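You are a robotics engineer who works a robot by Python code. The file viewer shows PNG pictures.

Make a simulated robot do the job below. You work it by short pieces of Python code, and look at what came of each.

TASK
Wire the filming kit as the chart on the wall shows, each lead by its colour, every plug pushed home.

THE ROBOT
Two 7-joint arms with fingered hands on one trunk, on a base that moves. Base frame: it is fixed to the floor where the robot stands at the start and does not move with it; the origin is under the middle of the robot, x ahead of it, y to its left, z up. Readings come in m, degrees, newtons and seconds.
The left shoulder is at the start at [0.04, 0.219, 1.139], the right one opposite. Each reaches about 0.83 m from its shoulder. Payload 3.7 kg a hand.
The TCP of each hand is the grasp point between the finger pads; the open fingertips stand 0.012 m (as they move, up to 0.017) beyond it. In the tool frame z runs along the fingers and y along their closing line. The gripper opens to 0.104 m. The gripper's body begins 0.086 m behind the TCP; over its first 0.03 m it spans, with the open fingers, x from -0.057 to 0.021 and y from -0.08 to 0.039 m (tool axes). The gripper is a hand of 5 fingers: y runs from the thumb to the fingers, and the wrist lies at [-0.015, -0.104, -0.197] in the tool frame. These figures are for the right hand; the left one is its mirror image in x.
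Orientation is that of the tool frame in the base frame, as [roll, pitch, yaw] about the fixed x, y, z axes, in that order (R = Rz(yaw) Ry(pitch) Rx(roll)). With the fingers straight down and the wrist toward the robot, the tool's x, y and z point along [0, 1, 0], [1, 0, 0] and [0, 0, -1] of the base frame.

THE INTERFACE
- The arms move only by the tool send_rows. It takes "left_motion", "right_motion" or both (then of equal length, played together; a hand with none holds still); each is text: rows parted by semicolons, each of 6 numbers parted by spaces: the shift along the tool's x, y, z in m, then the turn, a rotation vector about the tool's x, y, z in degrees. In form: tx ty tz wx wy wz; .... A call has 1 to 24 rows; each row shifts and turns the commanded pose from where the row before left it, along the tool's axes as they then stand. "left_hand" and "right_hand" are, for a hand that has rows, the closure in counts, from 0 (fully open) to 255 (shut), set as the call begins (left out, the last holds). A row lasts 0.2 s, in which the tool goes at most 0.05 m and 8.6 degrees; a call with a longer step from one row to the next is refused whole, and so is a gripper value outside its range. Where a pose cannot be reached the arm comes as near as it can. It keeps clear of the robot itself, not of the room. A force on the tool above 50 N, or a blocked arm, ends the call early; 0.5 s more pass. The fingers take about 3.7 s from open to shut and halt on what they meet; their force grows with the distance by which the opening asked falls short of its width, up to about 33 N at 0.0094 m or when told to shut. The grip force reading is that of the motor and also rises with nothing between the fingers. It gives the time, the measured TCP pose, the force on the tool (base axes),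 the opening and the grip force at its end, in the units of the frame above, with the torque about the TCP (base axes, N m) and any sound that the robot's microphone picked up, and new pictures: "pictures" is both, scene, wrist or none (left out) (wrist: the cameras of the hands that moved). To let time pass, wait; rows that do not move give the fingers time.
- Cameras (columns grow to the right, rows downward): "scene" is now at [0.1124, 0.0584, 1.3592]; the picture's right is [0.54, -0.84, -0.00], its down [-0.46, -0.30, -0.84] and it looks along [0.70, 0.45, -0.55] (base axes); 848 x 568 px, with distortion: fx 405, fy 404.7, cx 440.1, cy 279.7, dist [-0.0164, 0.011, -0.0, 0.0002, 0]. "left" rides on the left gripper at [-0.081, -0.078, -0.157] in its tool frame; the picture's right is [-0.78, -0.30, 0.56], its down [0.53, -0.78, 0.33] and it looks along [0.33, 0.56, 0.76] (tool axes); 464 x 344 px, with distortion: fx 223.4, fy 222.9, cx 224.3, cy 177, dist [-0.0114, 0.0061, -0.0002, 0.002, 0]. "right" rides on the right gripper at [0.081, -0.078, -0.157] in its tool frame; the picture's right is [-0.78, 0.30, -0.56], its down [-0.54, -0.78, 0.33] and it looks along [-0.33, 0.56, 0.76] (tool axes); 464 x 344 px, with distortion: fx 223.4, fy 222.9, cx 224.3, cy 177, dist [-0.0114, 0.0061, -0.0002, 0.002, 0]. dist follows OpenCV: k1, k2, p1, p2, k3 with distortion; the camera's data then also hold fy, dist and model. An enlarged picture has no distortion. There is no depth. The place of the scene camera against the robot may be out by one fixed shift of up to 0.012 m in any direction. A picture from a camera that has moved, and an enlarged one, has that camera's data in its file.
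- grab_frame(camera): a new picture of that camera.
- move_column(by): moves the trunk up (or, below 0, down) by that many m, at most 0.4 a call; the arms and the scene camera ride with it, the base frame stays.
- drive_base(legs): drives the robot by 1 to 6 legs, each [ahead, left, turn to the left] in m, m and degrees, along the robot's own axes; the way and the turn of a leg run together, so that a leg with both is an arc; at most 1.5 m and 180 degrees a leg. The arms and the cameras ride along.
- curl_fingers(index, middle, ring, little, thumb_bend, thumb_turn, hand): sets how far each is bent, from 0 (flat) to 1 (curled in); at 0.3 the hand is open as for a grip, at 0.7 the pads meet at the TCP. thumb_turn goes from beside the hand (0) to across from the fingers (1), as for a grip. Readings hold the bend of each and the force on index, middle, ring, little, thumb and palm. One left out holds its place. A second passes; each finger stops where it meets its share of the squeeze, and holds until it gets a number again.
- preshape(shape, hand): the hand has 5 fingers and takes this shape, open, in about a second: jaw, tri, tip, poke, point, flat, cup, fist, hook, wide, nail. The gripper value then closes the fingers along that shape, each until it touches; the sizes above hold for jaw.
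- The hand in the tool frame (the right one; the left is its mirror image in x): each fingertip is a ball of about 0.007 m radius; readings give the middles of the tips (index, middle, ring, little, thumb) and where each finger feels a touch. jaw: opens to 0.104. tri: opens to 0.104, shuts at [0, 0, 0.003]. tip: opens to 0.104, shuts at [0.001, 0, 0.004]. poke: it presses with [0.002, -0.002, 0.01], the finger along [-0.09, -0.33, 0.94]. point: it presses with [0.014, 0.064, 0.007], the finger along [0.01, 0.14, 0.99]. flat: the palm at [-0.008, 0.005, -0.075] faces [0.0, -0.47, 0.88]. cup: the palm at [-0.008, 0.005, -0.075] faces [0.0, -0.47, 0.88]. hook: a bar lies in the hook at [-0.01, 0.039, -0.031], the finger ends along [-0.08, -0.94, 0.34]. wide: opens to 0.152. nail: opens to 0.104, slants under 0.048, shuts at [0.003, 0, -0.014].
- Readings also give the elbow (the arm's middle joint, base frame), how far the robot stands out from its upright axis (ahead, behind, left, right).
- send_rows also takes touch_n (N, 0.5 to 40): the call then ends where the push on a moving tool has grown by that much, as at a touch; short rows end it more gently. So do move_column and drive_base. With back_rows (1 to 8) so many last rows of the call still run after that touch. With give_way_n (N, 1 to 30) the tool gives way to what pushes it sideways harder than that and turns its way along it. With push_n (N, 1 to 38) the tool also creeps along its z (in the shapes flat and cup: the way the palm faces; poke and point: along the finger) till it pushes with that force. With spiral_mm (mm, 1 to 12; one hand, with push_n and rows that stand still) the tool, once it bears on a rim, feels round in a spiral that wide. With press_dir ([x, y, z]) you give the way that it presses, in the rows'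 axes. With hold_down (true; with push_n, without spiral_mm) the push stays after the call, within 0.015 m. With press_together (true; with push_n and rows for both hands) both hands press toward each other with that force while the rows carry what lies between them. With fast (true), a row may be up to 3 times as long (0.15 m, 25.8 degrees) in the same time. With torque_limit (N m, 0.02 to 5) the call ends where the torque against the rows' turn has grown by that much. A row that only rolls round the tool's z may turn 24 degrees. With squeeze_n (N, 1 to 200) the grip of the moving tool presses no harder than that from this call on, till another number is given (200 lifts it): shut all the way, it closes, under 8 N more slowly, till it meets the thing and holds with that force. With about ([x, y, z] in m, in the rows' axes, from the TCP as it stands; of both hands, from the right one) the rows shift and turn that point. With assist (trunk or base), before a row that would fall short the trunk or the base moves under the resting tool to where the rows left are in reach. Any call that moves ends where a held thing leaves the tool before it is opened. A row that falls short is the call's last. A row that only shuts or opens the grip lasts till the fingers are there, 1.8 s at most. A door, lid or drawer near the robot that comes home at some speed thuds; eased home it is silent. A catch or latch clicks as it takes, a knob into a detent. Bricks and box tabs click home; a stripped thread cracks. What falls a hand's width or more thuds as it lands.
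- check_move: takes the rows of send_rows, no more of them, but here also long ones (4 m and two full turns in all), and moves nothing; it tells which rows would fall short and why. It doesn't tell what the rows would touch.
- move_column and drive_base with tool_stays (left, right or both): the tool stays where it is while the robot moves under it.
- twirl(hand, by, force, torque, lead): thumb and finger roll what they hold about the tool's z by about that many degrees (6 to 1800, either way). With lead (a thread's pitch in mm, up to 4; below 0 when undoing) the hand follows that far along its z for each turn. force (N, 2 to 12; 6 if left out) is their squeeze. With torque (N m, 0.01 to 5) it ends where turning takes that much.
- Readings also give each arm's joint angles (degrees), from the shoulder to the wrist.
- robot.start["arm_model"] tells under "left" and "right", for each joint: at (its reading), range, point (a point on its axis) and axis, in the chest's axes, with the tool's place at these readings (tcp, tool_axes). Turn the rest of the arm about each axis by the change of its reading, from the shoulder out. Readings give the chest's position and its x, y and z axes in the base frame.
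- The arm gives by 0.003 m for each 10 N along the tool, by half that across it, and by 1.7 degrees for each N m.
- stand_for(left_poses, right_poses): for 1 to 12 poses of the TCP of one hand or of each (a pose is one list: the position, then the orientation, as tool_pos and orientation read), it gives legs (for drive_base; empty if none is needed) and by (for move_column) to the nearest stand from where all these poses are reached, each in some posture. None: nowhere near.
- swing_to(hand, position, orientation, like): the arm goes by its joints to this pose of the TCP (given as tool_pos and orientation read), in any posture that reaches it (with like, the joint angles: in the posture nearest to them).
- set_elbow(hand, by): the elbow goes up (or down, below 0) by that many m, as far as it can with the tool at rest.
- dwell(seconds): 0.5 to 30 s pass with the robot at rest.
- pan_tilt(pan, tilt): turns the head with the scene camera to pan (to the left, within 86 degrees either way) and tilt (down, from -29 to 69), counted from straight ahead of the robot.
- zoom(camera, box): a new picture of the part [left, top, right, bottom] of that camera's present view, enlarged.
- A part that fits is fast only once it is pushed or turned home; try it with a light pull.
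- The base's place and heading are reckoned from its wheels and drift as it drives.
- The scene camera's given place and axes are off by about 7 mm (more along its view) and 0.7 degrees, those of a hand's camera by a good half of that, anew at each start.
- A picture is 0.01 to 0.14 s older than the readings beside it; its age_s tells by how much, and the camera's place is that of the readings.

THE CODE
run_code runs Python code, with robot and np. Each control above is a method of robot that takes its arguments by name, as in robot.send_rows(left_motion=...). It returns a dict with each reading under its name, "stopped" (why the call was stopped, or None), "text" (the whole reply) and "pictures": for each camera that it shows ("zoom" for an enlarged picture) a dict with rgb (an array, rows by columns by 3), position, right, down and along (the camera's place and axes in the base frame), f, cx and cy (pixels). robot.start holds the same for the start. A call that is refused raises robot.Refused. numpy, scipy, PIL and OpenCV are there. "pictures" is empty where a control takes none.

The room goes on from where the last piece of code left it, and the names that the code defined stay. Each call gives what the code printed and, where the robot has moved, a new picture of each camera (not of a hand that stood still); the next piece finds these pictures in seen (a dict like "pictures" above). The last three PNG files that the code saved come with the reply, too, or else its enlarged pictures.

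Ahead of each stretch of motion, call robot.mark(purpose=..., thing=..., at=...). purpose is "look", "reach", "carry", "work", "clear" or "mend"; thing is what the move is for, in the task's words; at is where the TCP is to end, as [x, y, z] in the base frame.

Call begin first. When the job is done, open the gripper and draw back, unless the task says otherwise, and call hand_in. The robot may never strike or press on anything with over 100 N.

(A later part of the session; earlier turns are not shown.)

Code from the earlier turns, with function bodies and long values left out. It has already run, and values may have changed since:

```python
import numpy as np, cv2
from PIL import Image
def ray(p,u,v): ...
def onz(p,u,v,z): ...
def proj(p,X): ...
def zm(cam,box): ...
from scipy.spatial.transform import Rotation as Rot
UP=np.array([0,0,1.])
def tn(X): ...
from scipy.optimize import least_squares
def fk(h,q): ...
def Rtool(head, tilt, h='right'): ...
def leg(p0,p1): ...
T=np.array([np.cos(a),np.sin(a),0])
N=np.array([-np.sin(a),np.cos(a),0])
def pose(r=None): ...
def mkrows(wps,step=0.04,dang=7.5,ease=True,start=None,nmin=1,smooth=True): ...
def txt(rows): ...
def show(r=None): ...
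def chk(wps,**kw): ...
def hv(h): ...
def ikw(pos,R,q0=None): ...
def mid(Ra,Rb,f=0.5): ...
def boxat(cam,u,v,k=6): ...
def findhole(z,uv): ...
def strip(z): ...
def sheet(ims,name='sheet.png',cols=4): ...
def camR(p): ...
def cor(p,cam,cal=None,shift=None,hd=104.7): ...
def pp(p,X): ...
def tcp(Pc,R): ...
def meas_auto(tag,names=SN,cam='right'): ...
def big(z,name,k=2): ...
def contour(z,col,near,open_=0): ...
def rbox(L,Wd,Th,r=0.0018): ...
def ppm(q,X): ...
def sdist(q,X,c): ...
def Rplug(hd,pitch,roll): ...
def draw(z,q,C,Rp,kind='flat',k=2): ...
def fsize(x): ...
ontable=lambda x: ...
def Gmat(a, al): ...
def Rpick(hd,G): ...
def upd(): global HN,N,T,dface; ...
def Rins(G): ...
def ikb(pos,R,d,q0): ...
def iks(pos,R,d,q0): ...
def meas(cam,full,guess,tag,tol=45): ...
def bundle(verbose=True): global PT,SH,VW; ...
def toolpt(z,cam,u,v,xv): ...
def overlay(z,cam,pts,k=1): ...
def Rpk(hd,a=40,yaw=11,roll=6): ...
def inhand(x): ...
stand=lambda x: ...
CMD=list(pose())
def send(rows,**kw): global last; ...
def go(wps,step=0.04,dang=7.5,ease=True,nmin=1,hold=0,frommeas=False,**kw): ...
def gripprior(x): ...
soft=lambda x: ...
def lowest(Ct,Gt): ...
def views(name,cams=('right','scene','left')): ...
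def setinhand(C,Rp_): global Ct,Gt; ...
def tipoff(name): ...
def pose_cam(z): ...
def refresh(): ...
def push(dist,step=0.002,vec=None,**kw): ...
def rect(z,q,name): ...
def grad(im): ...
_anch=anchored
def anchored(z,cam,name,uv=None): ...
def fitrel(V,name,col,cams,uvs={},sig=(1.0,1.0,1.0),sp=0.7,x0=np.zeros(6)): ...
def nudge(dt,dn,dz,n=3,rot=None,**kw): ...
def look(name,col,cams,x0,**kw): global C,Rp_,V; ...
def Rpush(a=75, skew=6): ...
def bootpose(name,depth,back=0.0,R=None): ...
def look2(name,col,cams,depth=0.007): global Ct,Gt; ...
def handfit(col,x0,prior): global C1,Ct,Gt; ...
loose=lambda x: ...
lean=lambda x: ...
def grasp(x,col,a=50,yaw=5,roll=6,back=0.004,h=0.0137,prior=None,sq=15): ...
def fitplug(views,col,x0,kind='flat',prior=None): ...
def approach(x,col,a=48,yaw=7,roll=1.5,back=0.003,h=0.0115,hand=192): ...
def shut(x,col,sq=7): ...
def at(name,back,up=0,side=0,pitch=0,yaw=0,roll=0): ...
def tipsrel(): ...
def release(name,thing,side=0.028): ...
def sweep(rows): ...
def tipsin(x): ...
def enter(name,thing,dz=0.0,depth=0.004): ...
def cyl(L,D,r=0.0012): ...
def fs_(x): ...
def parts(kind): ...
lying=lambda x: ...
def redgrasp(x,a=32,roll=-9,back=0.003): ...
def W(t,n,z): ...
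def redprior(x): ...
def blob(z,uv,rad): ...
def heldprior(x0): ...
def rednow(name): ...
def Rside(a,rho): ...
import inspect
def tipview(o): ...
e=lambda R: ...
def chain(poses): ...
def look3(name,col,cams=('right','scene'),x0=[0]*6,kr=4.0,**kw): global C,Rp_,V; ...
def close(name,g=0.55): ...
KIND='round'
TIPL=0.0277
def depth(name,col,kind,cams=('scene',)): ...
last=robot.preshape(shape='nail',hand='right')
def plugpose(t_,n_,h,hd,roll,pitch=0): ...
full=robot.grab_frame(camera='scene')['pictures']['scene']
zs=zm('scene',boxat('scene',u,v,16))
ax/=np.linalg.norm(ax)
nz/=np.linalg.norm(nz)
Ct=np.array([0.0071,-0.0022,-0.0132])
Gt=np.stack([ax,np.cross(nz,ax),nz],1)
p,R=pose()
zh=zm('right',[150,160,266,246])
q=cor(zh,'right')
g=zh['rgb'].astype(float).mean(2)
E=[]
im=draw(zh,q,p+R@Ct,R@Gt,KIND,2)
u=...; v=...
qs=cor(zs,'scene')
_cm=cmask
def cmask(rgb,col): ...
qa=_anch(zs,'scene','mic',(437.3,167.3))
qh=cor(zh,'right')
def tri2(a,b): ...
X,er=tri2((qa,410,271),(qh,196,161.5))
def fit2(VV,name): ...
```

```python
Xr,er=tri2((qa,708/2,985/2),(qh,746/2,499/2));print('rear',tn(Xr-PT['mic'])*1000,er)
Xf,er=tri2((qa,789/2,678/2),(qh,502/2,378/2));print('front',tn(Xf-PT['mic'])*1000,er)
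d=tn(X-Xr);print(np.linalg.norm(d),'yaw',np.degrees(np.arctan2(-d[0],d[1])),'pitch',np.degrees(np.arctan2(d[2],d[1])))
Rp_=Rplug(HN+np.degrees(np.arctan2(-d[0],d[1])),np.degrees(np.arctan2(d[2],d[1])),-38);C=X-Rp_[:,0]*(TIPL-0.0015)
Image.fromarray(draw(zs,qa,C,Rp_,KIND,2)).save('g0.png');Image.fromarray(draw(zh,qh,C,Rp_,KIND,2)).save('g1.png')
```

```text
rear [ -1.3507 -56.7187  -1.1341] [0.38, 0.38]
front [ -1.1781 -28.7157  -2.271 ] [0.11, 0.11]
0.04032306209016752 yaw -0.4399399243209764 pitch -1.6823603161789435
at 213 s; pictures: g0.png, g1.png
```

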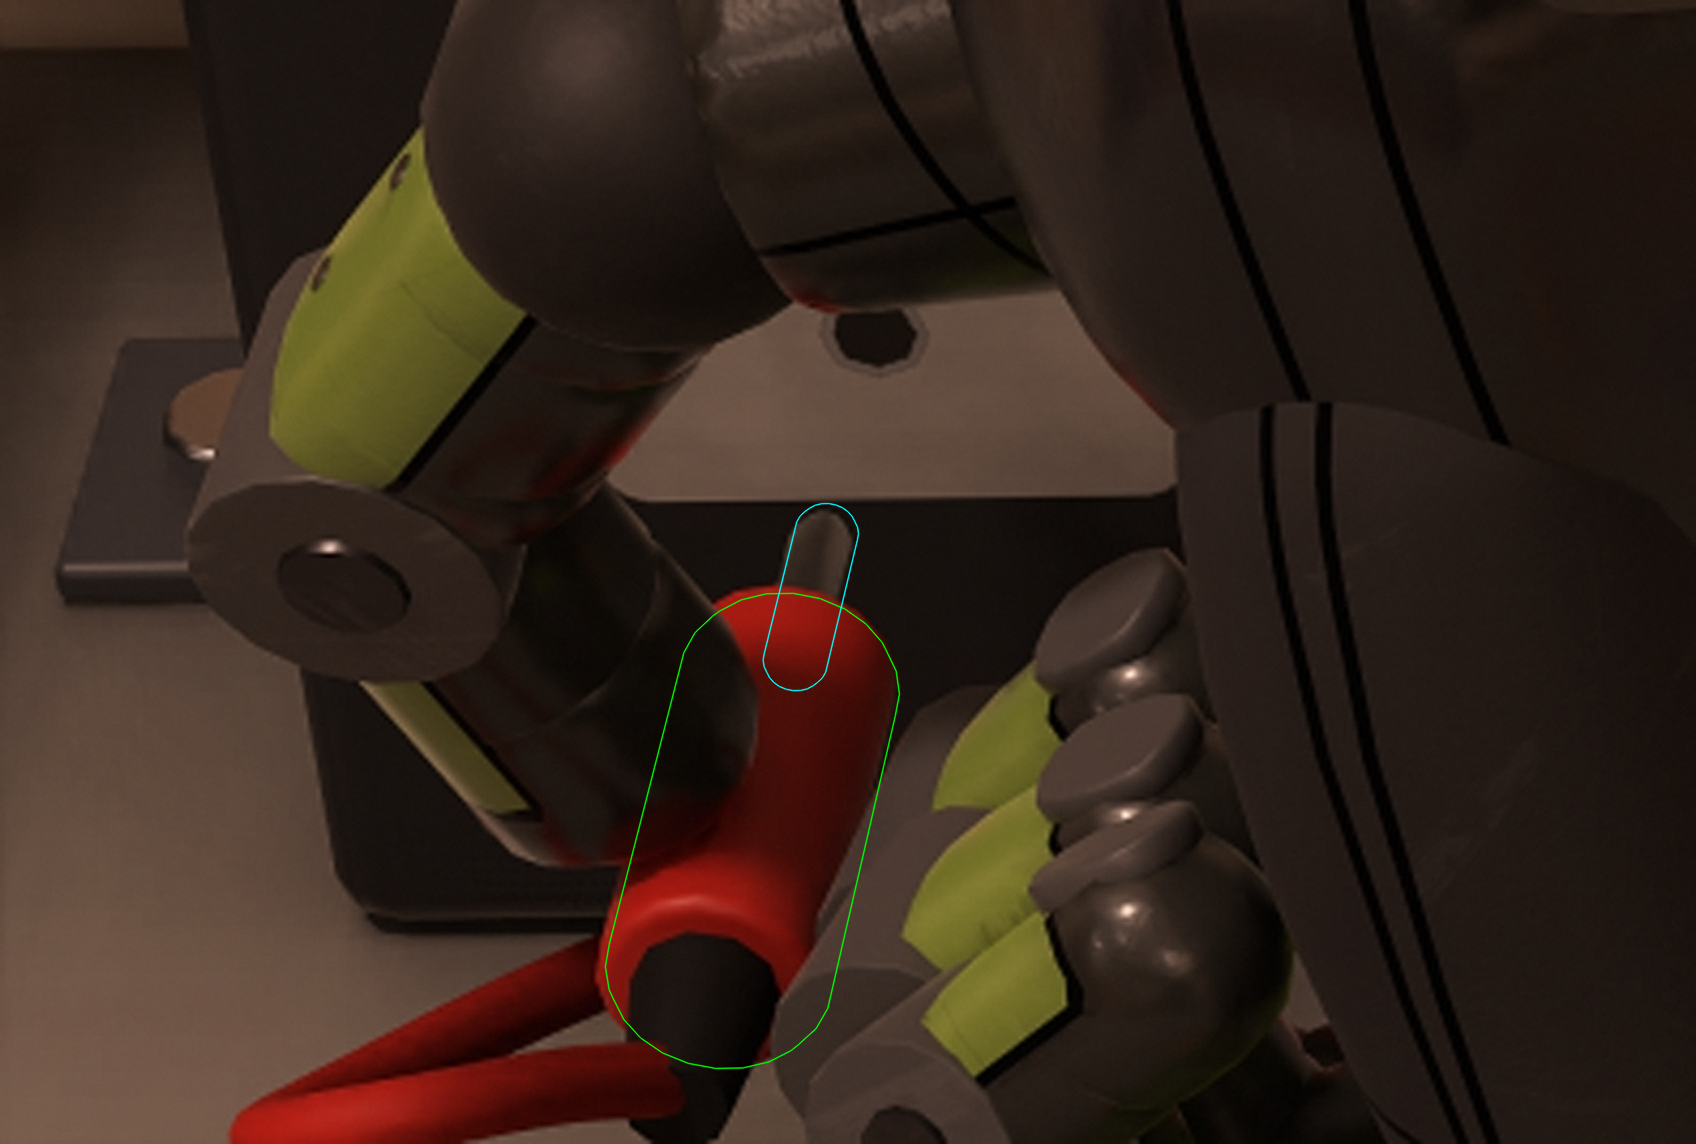

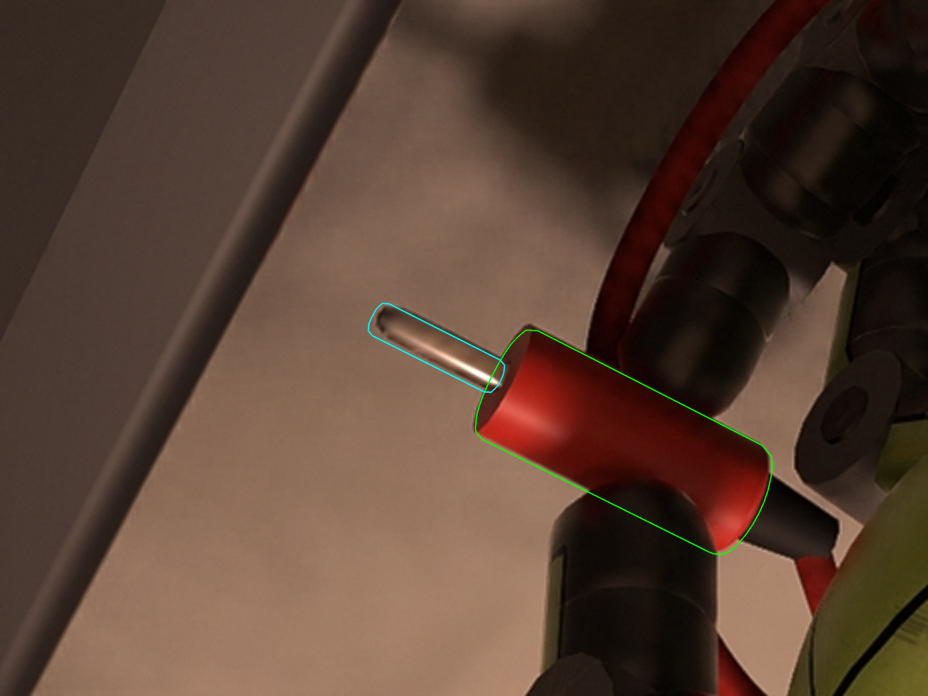

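```python
setinhand(C,Rp_);p,R=CMD
robot.mark(purpose='work',thing='red plug into RECORDER MIC',at=[float(v) for v in p+0.001*T+0.002*UP+0.02*N])
go([(p+0.001*T+0.0021*UP+0.006*N,R),(p+0.001*T+0.0021*UP+0.012*N,R)],step=0.004,touch_n=2.5)
def redlook(name='mic'):
    global zs,zh,qa,qh
    refresh();p,R=pose();print('kinematic tip',tipoff(name)*1000,'F',tn(np.array(last['right_contact_force'])))
    full=robot.grab_frame(camera='scene')['pictures']['scene'];u,v=proj(cor(full,'scene'),PT[name]-0.016*N)[0]
    zs=zm('scene',boxat('scene',u,v,16));zh=zm('right',[150,160,266,246]);qh=cor(zh,'right')
    uv=pp(cor(zs,'scene'),PT[name])+[437.3-444.57,167.3-168.9];qa=_anch(zs,'scene',name,uv)
    a=draw({'rgb':(255*(zs['rgb']/255.)**0.65).astype(np.uint8)},qa,p+R@Ct,R@Gt,KIND,2);cv2.drawMarker(a,(int(uv[0]*2+.5),int(uv[1]*2+.5)),(255,0,255),cv2.MARKER_CROSS,15,1)
    Image.fromarray(a).save('g0.png');Image.fromarray(draw(zh,qh,p+R@Ct,R@Gt,KIND,2)).save('g1.png')
redlook()
```

```text
t 215.6 stopped None | pos [0.5333, 0.3649, 0.8952] ori [-127.8, -6.4, 73.9] | F [0.2, -0.3, 0.0] M [0.02, -0.03, 0.01]
  gap 0.0078 grip 3.0 ff [2.7, 0.1, 0.1, 0.0, 2.8, 0.0] q [92.8, 24.6, -98.3, 60.9, -84.0, 68.5, -24.3]
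  tips [0.0039, 0.0088, -0.0138] [0.002, -0.0139, -0.0156]
  * right_touch: [[0.003, 0.0047, -0.0131], -, -, -, [0.0019, -0.0065, -0.0145]]
  * right joints allow a turn about the tool's z of: [40.0, -80.0]
  meas-cmd (t,n,z mm) [ 1.2 -0.8 -4. ] deg [-0.1 -0.4  0.3]
kinematic tip [ 0.3406 -0.4535 -0.1959] F [ 0.2334 -0.2748  0.    ]
at 216 s; pictures: scene, right, g0.png, g1.png
```

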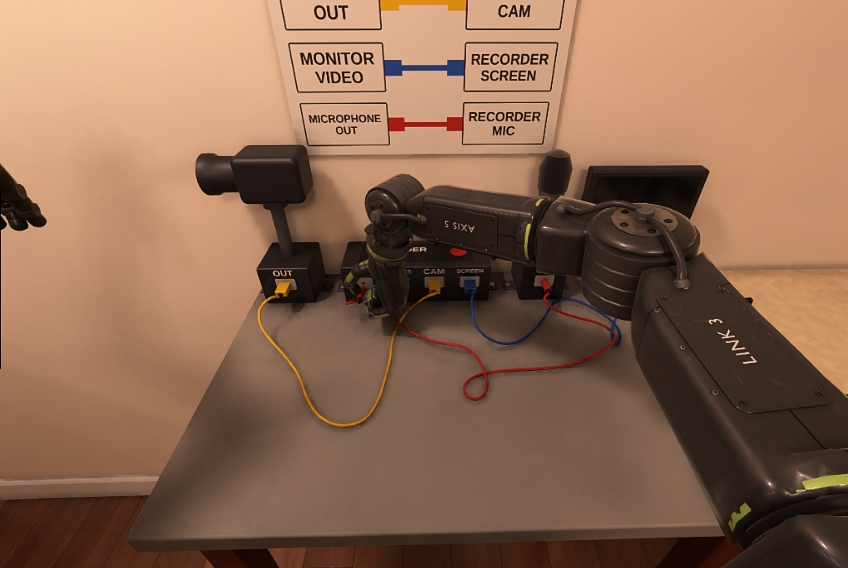

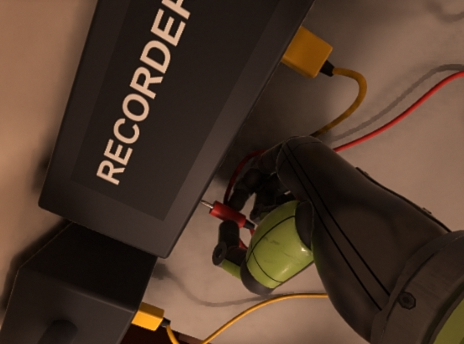

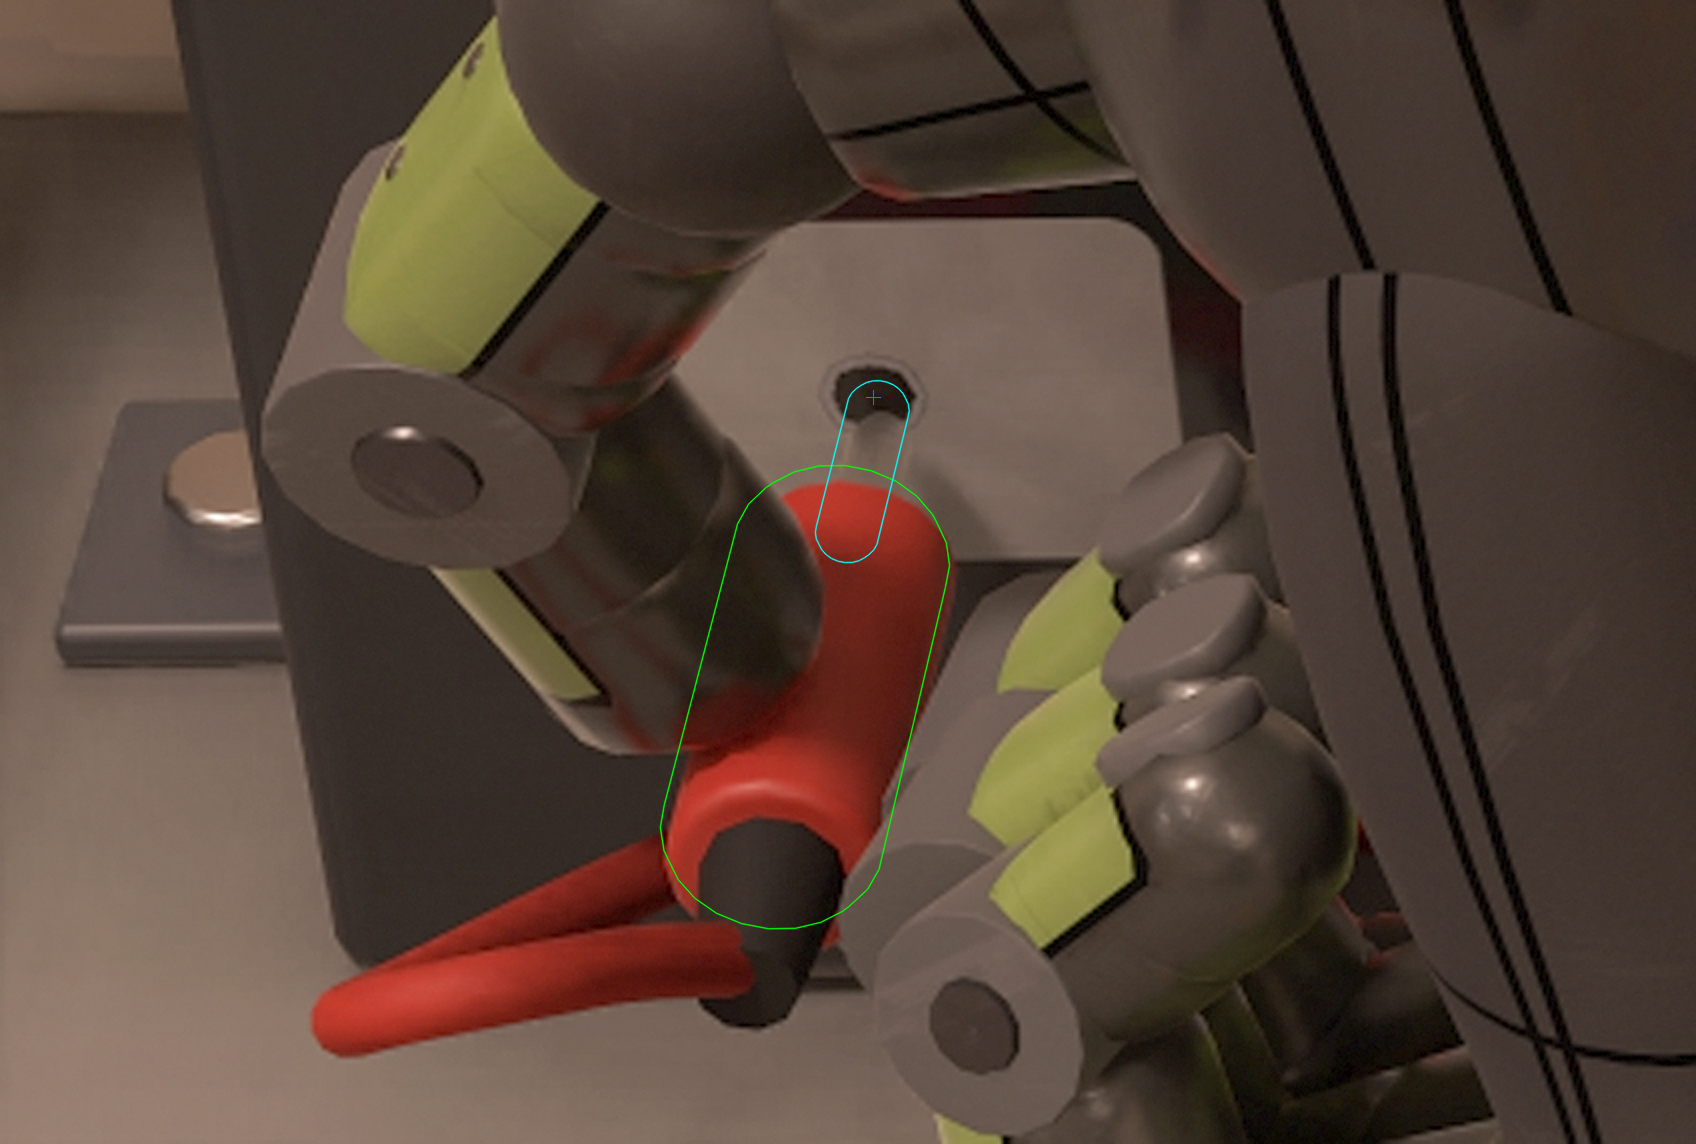

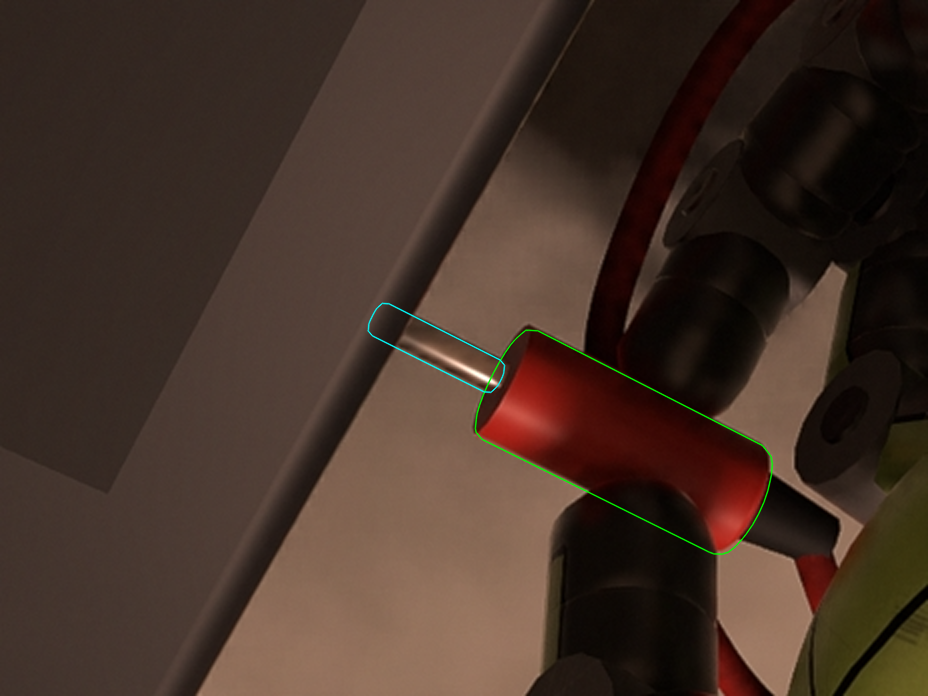

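```python
def edge_n():
    g=zh['rgb'].astype(float).mean(2);ns=[]
    for v in range(200,340,20):
        row=g[v];u=int(np.argmax(row[3:215]-row[:212]))+1.5;ns.append(tn(onz(qh,u,v,0.938)-PT['mic'])[1])
    return np.array(ns)
ns=edge_n();print(ns*1000)
qh2=dict(qh);qh2['position']=qh['position']-N*(np.median(ns)+0.0003)
X,er=tri2((qa,876/2,443/2),(qh2,196,161.5));print('pin end ball',tn(X-PT['mic'])*1000,er)
```

```text
[1.8715 1.8243 1.9164 1.8688 1.9629 1.9149 1.8659]
pin end ball [ 0.6259 -4.1396 -0.1336] [0.09, 0.09]
at 216 s; pictures: none, as the robot has not moved
```

```python
p,R=CMD
rows=[np.r_[R.T@(-0.0006*T+0.0001*UP+0.0012*N),0,0,0]]+[np.r_[R.T@(0.0019*N),0,0,0]]*4
send(rows,touch_n=2.5);redlook();print(edge_n()*1000)
```

```text
t 217.0 stopped None | pos [0.5326, 0.3744, 0.8945] ori [-127.8, -6.4, 73.9] | F [-0.3, -2.0, 0.3] M [0.05, 0.01, -0.03]
  gap 0.0075 grip 3.5 ff [2.0, 0.0, 0.1, 0.0, 2.2, 0.0] q [92.3, 23.2, -97.9, 57.2, -83.4, 68.8, -26.8]
  tips [0.0039, 0.0088, -0.0138] [0.0023, -0.0123, -0.0148]
  * right_touch: [[0.0034, 0.0036, -0.0114], -, -, -, [0.002, -0.0062, -0.0127]]
  * right joints allow a turn about the tool's z of: [40.0, -90.0]
  meas-cmd (t,n,z mm) [-0.  -0.2 -4.8] deg [-0.1 -0.4  0.3]
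kinematic tip [-0.3852  7.2399 -1.5438] F [-0.0666 -2.0213  0.3   ]
[15.153  15.1494 15.1457  1.1581  1.1725  1.1872  1.2021]
at 217 s; pictures: scene, right, g0.png, g1.png
```

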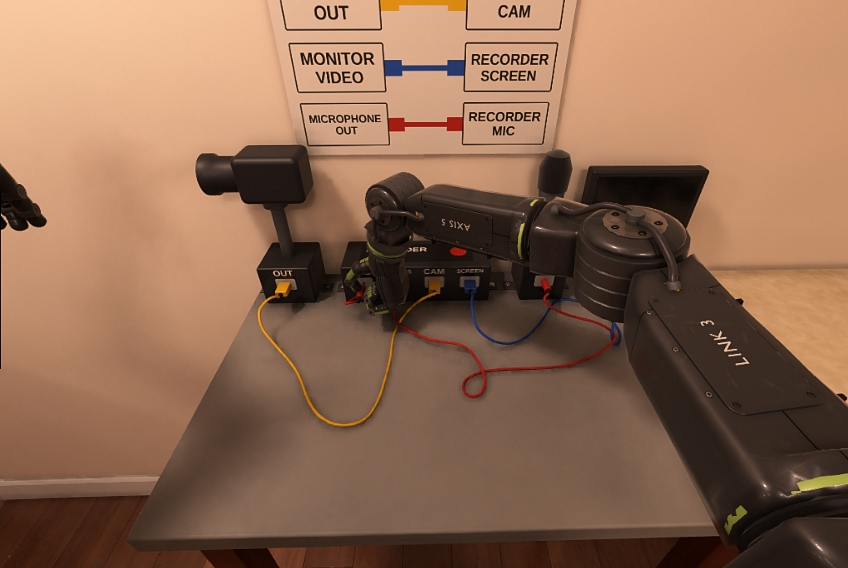

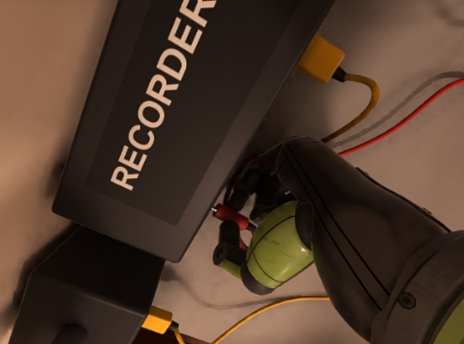

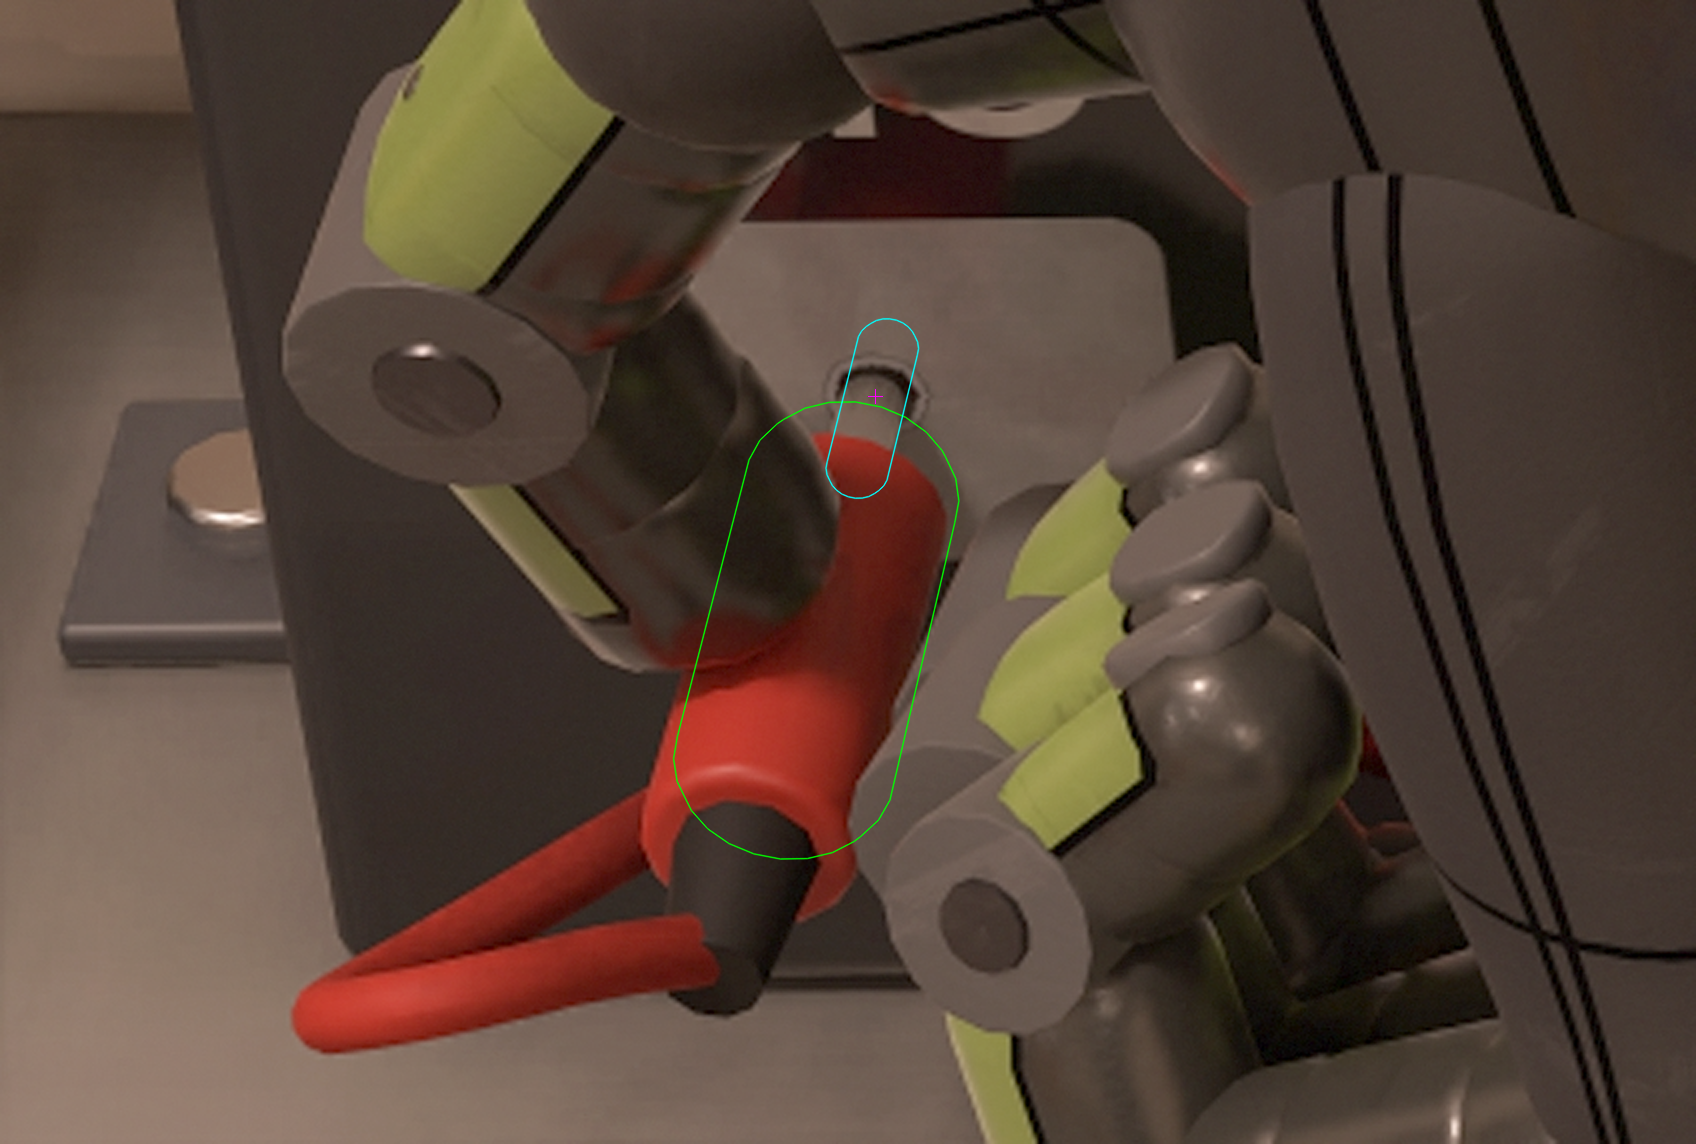

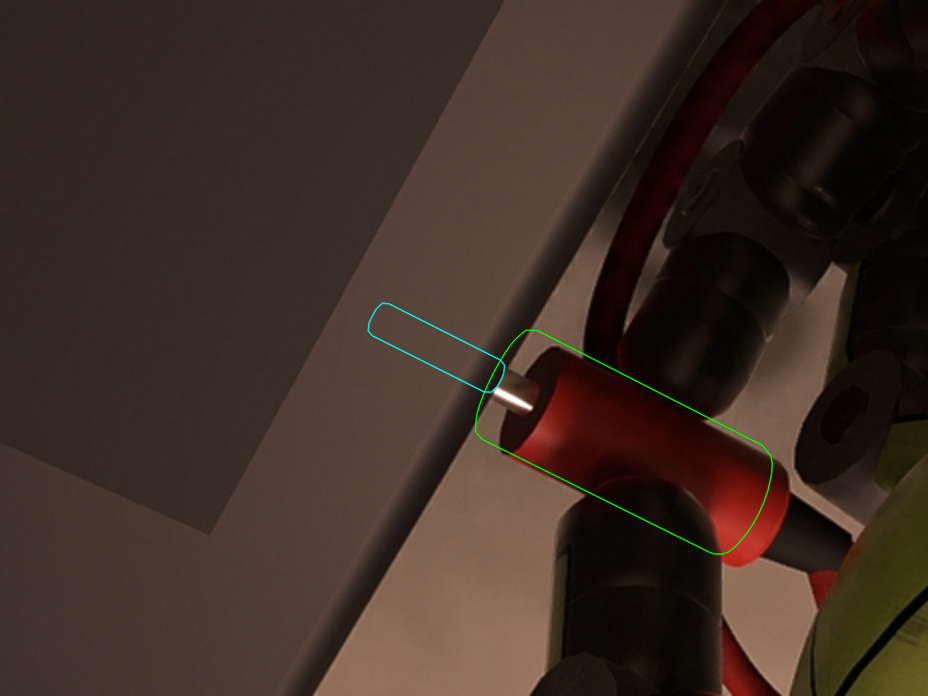

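```python
def manual(sf,sr,hf,hr,en):
    global C,Rp_,qh2
    qh2=dict(qh);qh2['position']=qh['position']-N*(en+0.0003)
    Xf,e1=tri2((qa,sf[0]/2,sf[1]/2),(qh2,hf[0]/2,hf[1]/2));Xr,e2=tri2((qa,sr[0]/2,sr[1]/2),(qh2,hr[0]/2,hr[1]/2))
    print('front',tn(Xf-PT['mic'])*1000,e1,'rear',tn(Xr-PT['mic'])*1000,e2)
    d=tn(Xf-Xr);yw,pt=np.degrees(np.arctan2(-d[0],d[1])),np.degrees(np.arctan2(d[2],d[1]));Rp_=Rplug(HN+yw,pt,-38);C=(Xf+Xr)/2
    print('yaw',yw,'pitch',pt,'tip',tn(C+Rp_[:,0]*TIPL-PT['mic'])*1000)
    p,R=pose();print('centre in tool',R.T@(C+N*(en+0.0003)-p),'axis',R.T@Rp_[:,0])
    Image.fromarray(draw(zs,qa,C,Rp_,KIND,1)).save('g0.png');Image.fromarray(draw(zh,qh2,C,Rp_,KIND,2)).save('g1.png')
manual((838,527),(748,842),(529,400),(763,515),0.00118)
z=zm('right',boxat('right',234,216,8));Image.fromarray((255*(cv2.resize(z['rgb'],None,fx=2,fy=2,interpolation=cv2.INTER_CUBIC)/255.)**0.5).astype(np.uint8)).save('c.png')
```

```text
front [ -0.8099 -11.3674  -0.6644] [0.12, 0.12] rear [ -1.8835 -38.9364  -1.3968] [0.2, 0.2]
yaw -2.23015765265838 pitch 1.5215759537680529 tip [-0.2692  2.5174 -0.2951]
centre in tool [ 0.003  -0.0019 -0.0117] axis [ 0.9886 -0.0115  0.1501]
at 217 s; pictures: g0.png, g1.png, c.png
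```

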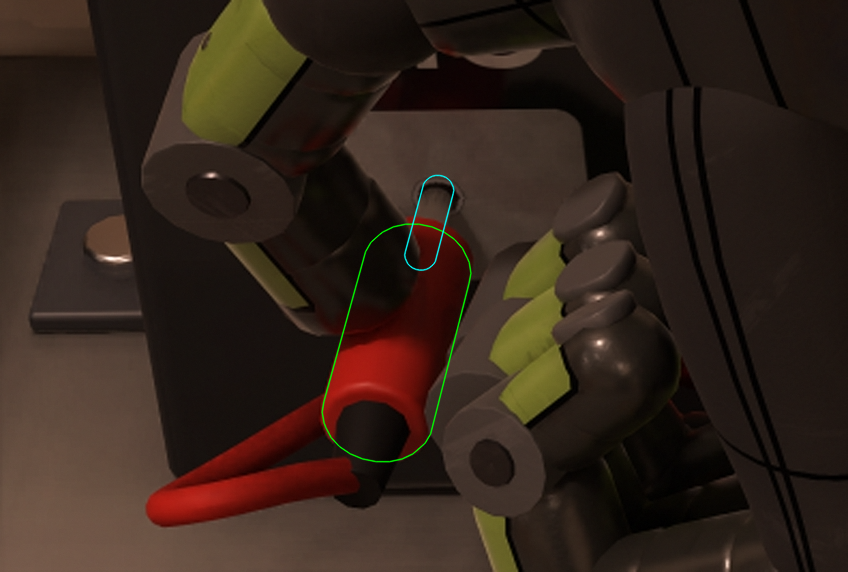

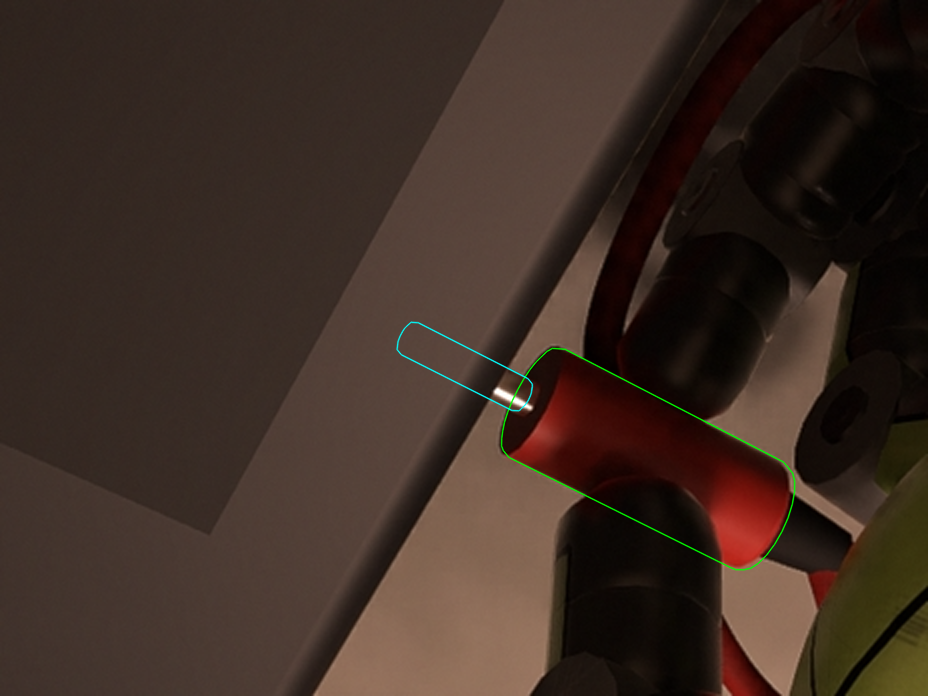

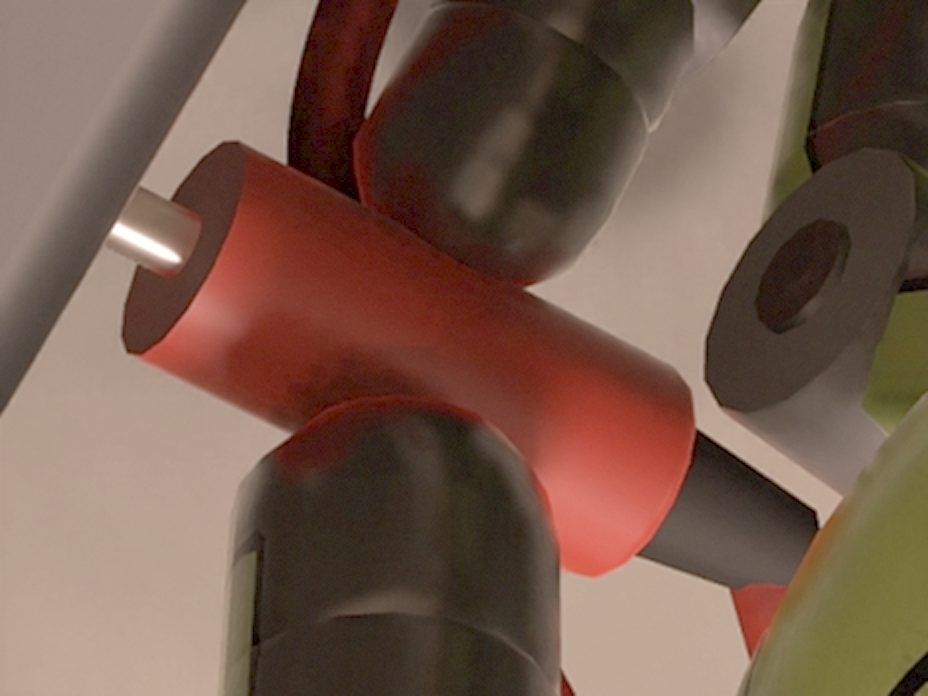

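```python
Ct=np.array([0.003,-0.0019,-0.0117]);Gt=pose()[1].T@Rp_
nudge(0.5,0,0.9,2,rot=(-0.7,0,0.8),right_hand=255,squeeze_n=8);redlook();print(edge_n()*1000)
```

```text
t 217.8 stopped None | pos [0.5322, 0.3745, 0.8948] ori [-128.1, -5.9, 74.3] | F [-0.1, -3.5, -1.7] M [-0.02, 0.02, -0.02]
  gap 0.0056 grip 7.3 ff [3.8, 0.0, 0.0, 0.1, 3.4, 0.0] q [92.3, 22.9, -97.6, 56.3, -82.8, 69.4, -28.0]
  tips [0.0042, 0.0087, -0.0128] [0.002, -0.013, -0.0165]
  * right_touch: [[0.0045, 0.0035, -0.0118], -, -, -, [0.0016, -0.0073, -0.0127]]
  * right joints allow a turn about the tool's z of: [30.0, -90.0]
  meas-cmd (t,n,z mm) [-0.9 -0.1 -5.4] deg [ 0.1 -0.6 -0.1]
  F(t,n,z) [ 0.3 -3.5 -1.7] M [-0.02  0.02 -0.02]
kinematic tip [0.7989 3.3295 0.0936] F [ 0.3057 -3.4881 -1.7   ]
[14.3613 14.3173 14.4107  0.5201  0.4945  0.4684  0.4419]
at 218 s; pictures: scene, g0.png, g1.png
```

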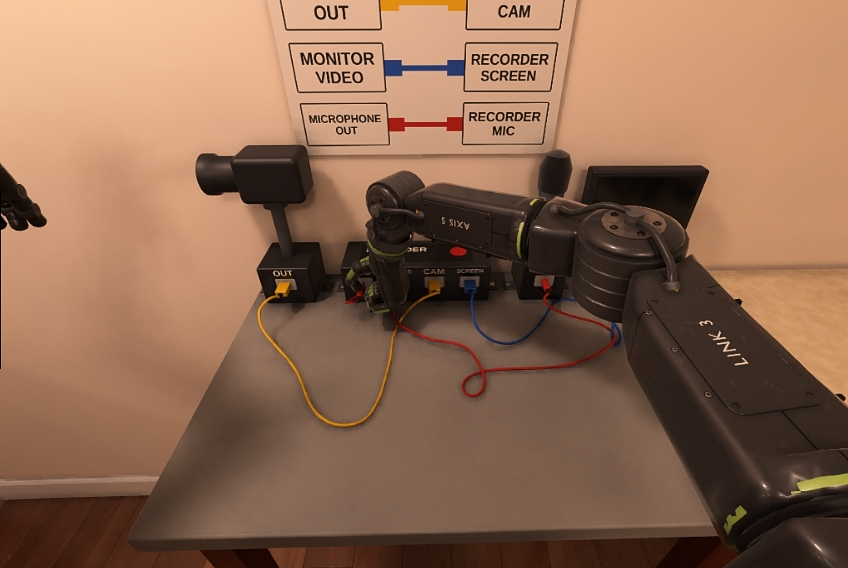

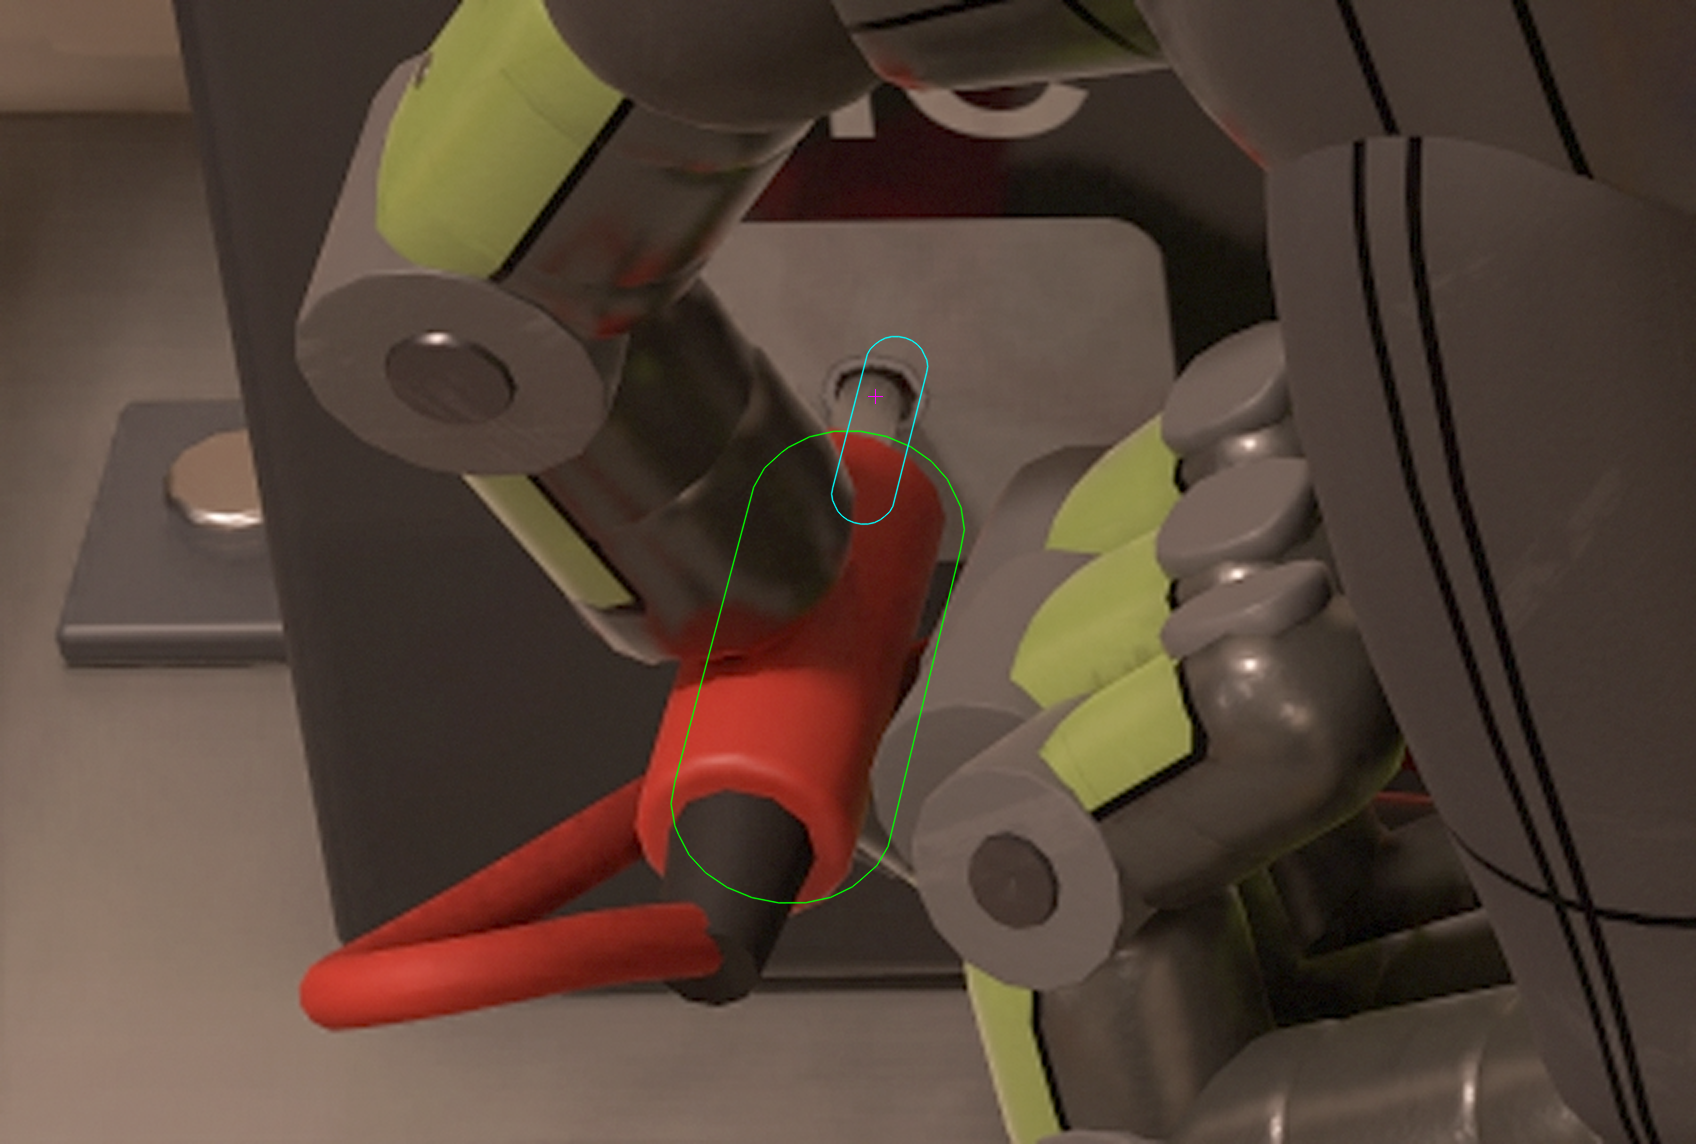

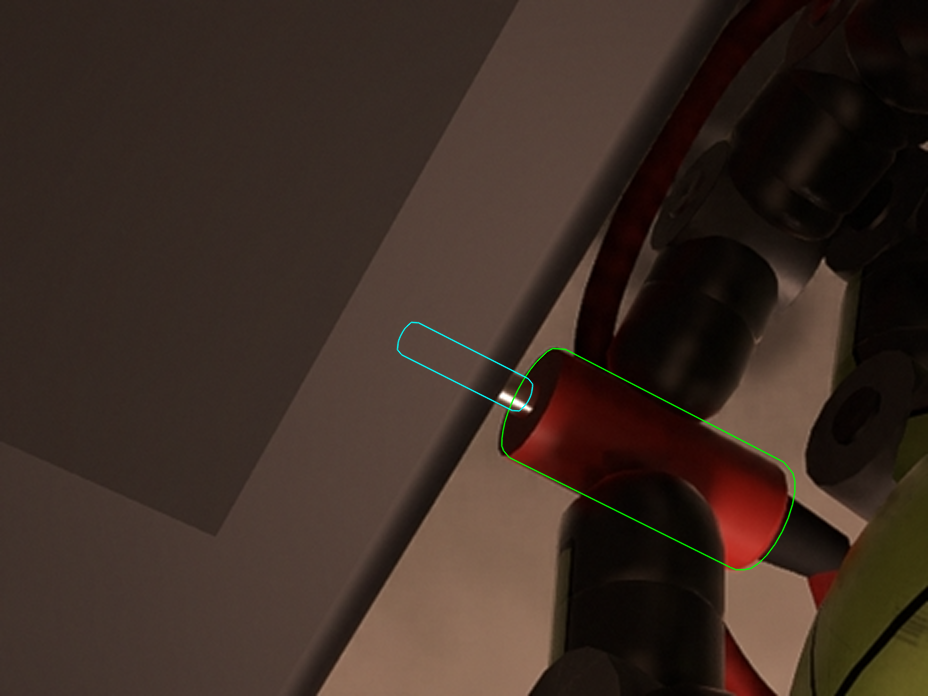

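```python
full=robot.grab_frame(camera='scene')['pictures']['scene'];u,v=proj(cor(full,'scene'),PT['mic']-0.003*N)[0]
z=zm('scene',boxat('scene',u,v,40));Image.fromarray((255*(z['rgb']/255.)**0.6).astype(np.uint8)).save('c.png')
manual((836,522),(742,832),(527,401),(761,516),0.0005)
print(last['text'])
```

```text
front [ -0.5192 -11.3205  -0.5603] [0.32, 0.32] rear [ -1.5537 -39.0068  -0.9454] [0.85, 0.85]
yaw -2.1398126807316014 pitch 0.7969616252442889 tip [-0.0023  2.5144 -0.3676]
centre in tool [ 0.0028 -0.0022 -0.0107] axis [ 0.9893 -0.0054  0.1456]
time: 217.8
left_tool_pos: [0.223, 0.2113, 1.1211]
left_orientation: [-179.9, 0.1, -165.4]
left_contact_force: [0.2, -0.1, 0.4]
left_moment: [-0.03, -0.02, 0.01]
left_finger_gap: 0.1035
left_grasp_force: 0.0
left_shape: jaw
left_bend: [0.3, 0.3, 0.3, 0.3, 0.3, 0.97]
left_finger forces: [0.0, 0.0, 0.0, 0.1, 0.0, 0.1]
left_fingertips: [[-0.0053, 0.058, 0.003], [0.0116, 0.0591, 0.0037], [0.0278, 0.0603, 0.0004], [0.0429, 0.0565, -0.0186], [0.0008, -0.059, 0.0024]]
left_joint angles: [90.9, 31.8, -48.0, 78.9, 55.7, -102.0, 32.1]
left_elbow: [0.1462, -0.0939, 1.1267]
right_tool_pos: [0.5322, 0.3745, 0.8948]
right_orientation: [-128.1, -5.9, 74.3]
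right_contact_force: [-0.1, -3.5, -1.7]
right_moment: [-0.02, 0.02, -0.02]
right_finger_gap: 0.0056
right_grasp_force: 7.3
right_shape: nail
right_bend: [0.75, 0.99, 1.0, 1.0, 0.5, 1.0]
right_finger forces: [3.8, 0.0, 0.0, 0.1, 3.4, 0.0]
right_fingertips: [[0.0042, 0.0087, -0.0128], [-0.0075, -0.0032, -0.0556], [-0.0251, -0.0056, -0.063], [-0.0349, -0.0058, -0.0692], [0.002, -0.013, -0.0165]]
right_touch: [[0.0045, 0.0035, -0.0118], -, -, -, [0.0016, -0.0073, -0.0127]]
right_joint angles: [92.3, 22.9, -97.6, 56.3, -82.8, 69.4, -28.0]
right_elbow: [0.8133, 0.1011, 1.1179]
right joints allow a turn about the tool's z of: [30.0, -90.0]
trunk travel left (down, up): [-0.347, 0.124]
robot x, y, heading: [0.5853, -0.309, 104.7]
stands out: [0.688, 0.374, 0.453, 0.394]
chest position: [0.5844, -0.3078, 1.1096]
chest axes: [[-0.2518, 0.9678, -0.0028], [-0.9678, -0.2518, -0.0004], [-0.0011, 0.0026, 1.0]]
head pan, tilt: [-22.1, 35.9]
at 218 s; pictures: c.png, g0.png, g1.png
```

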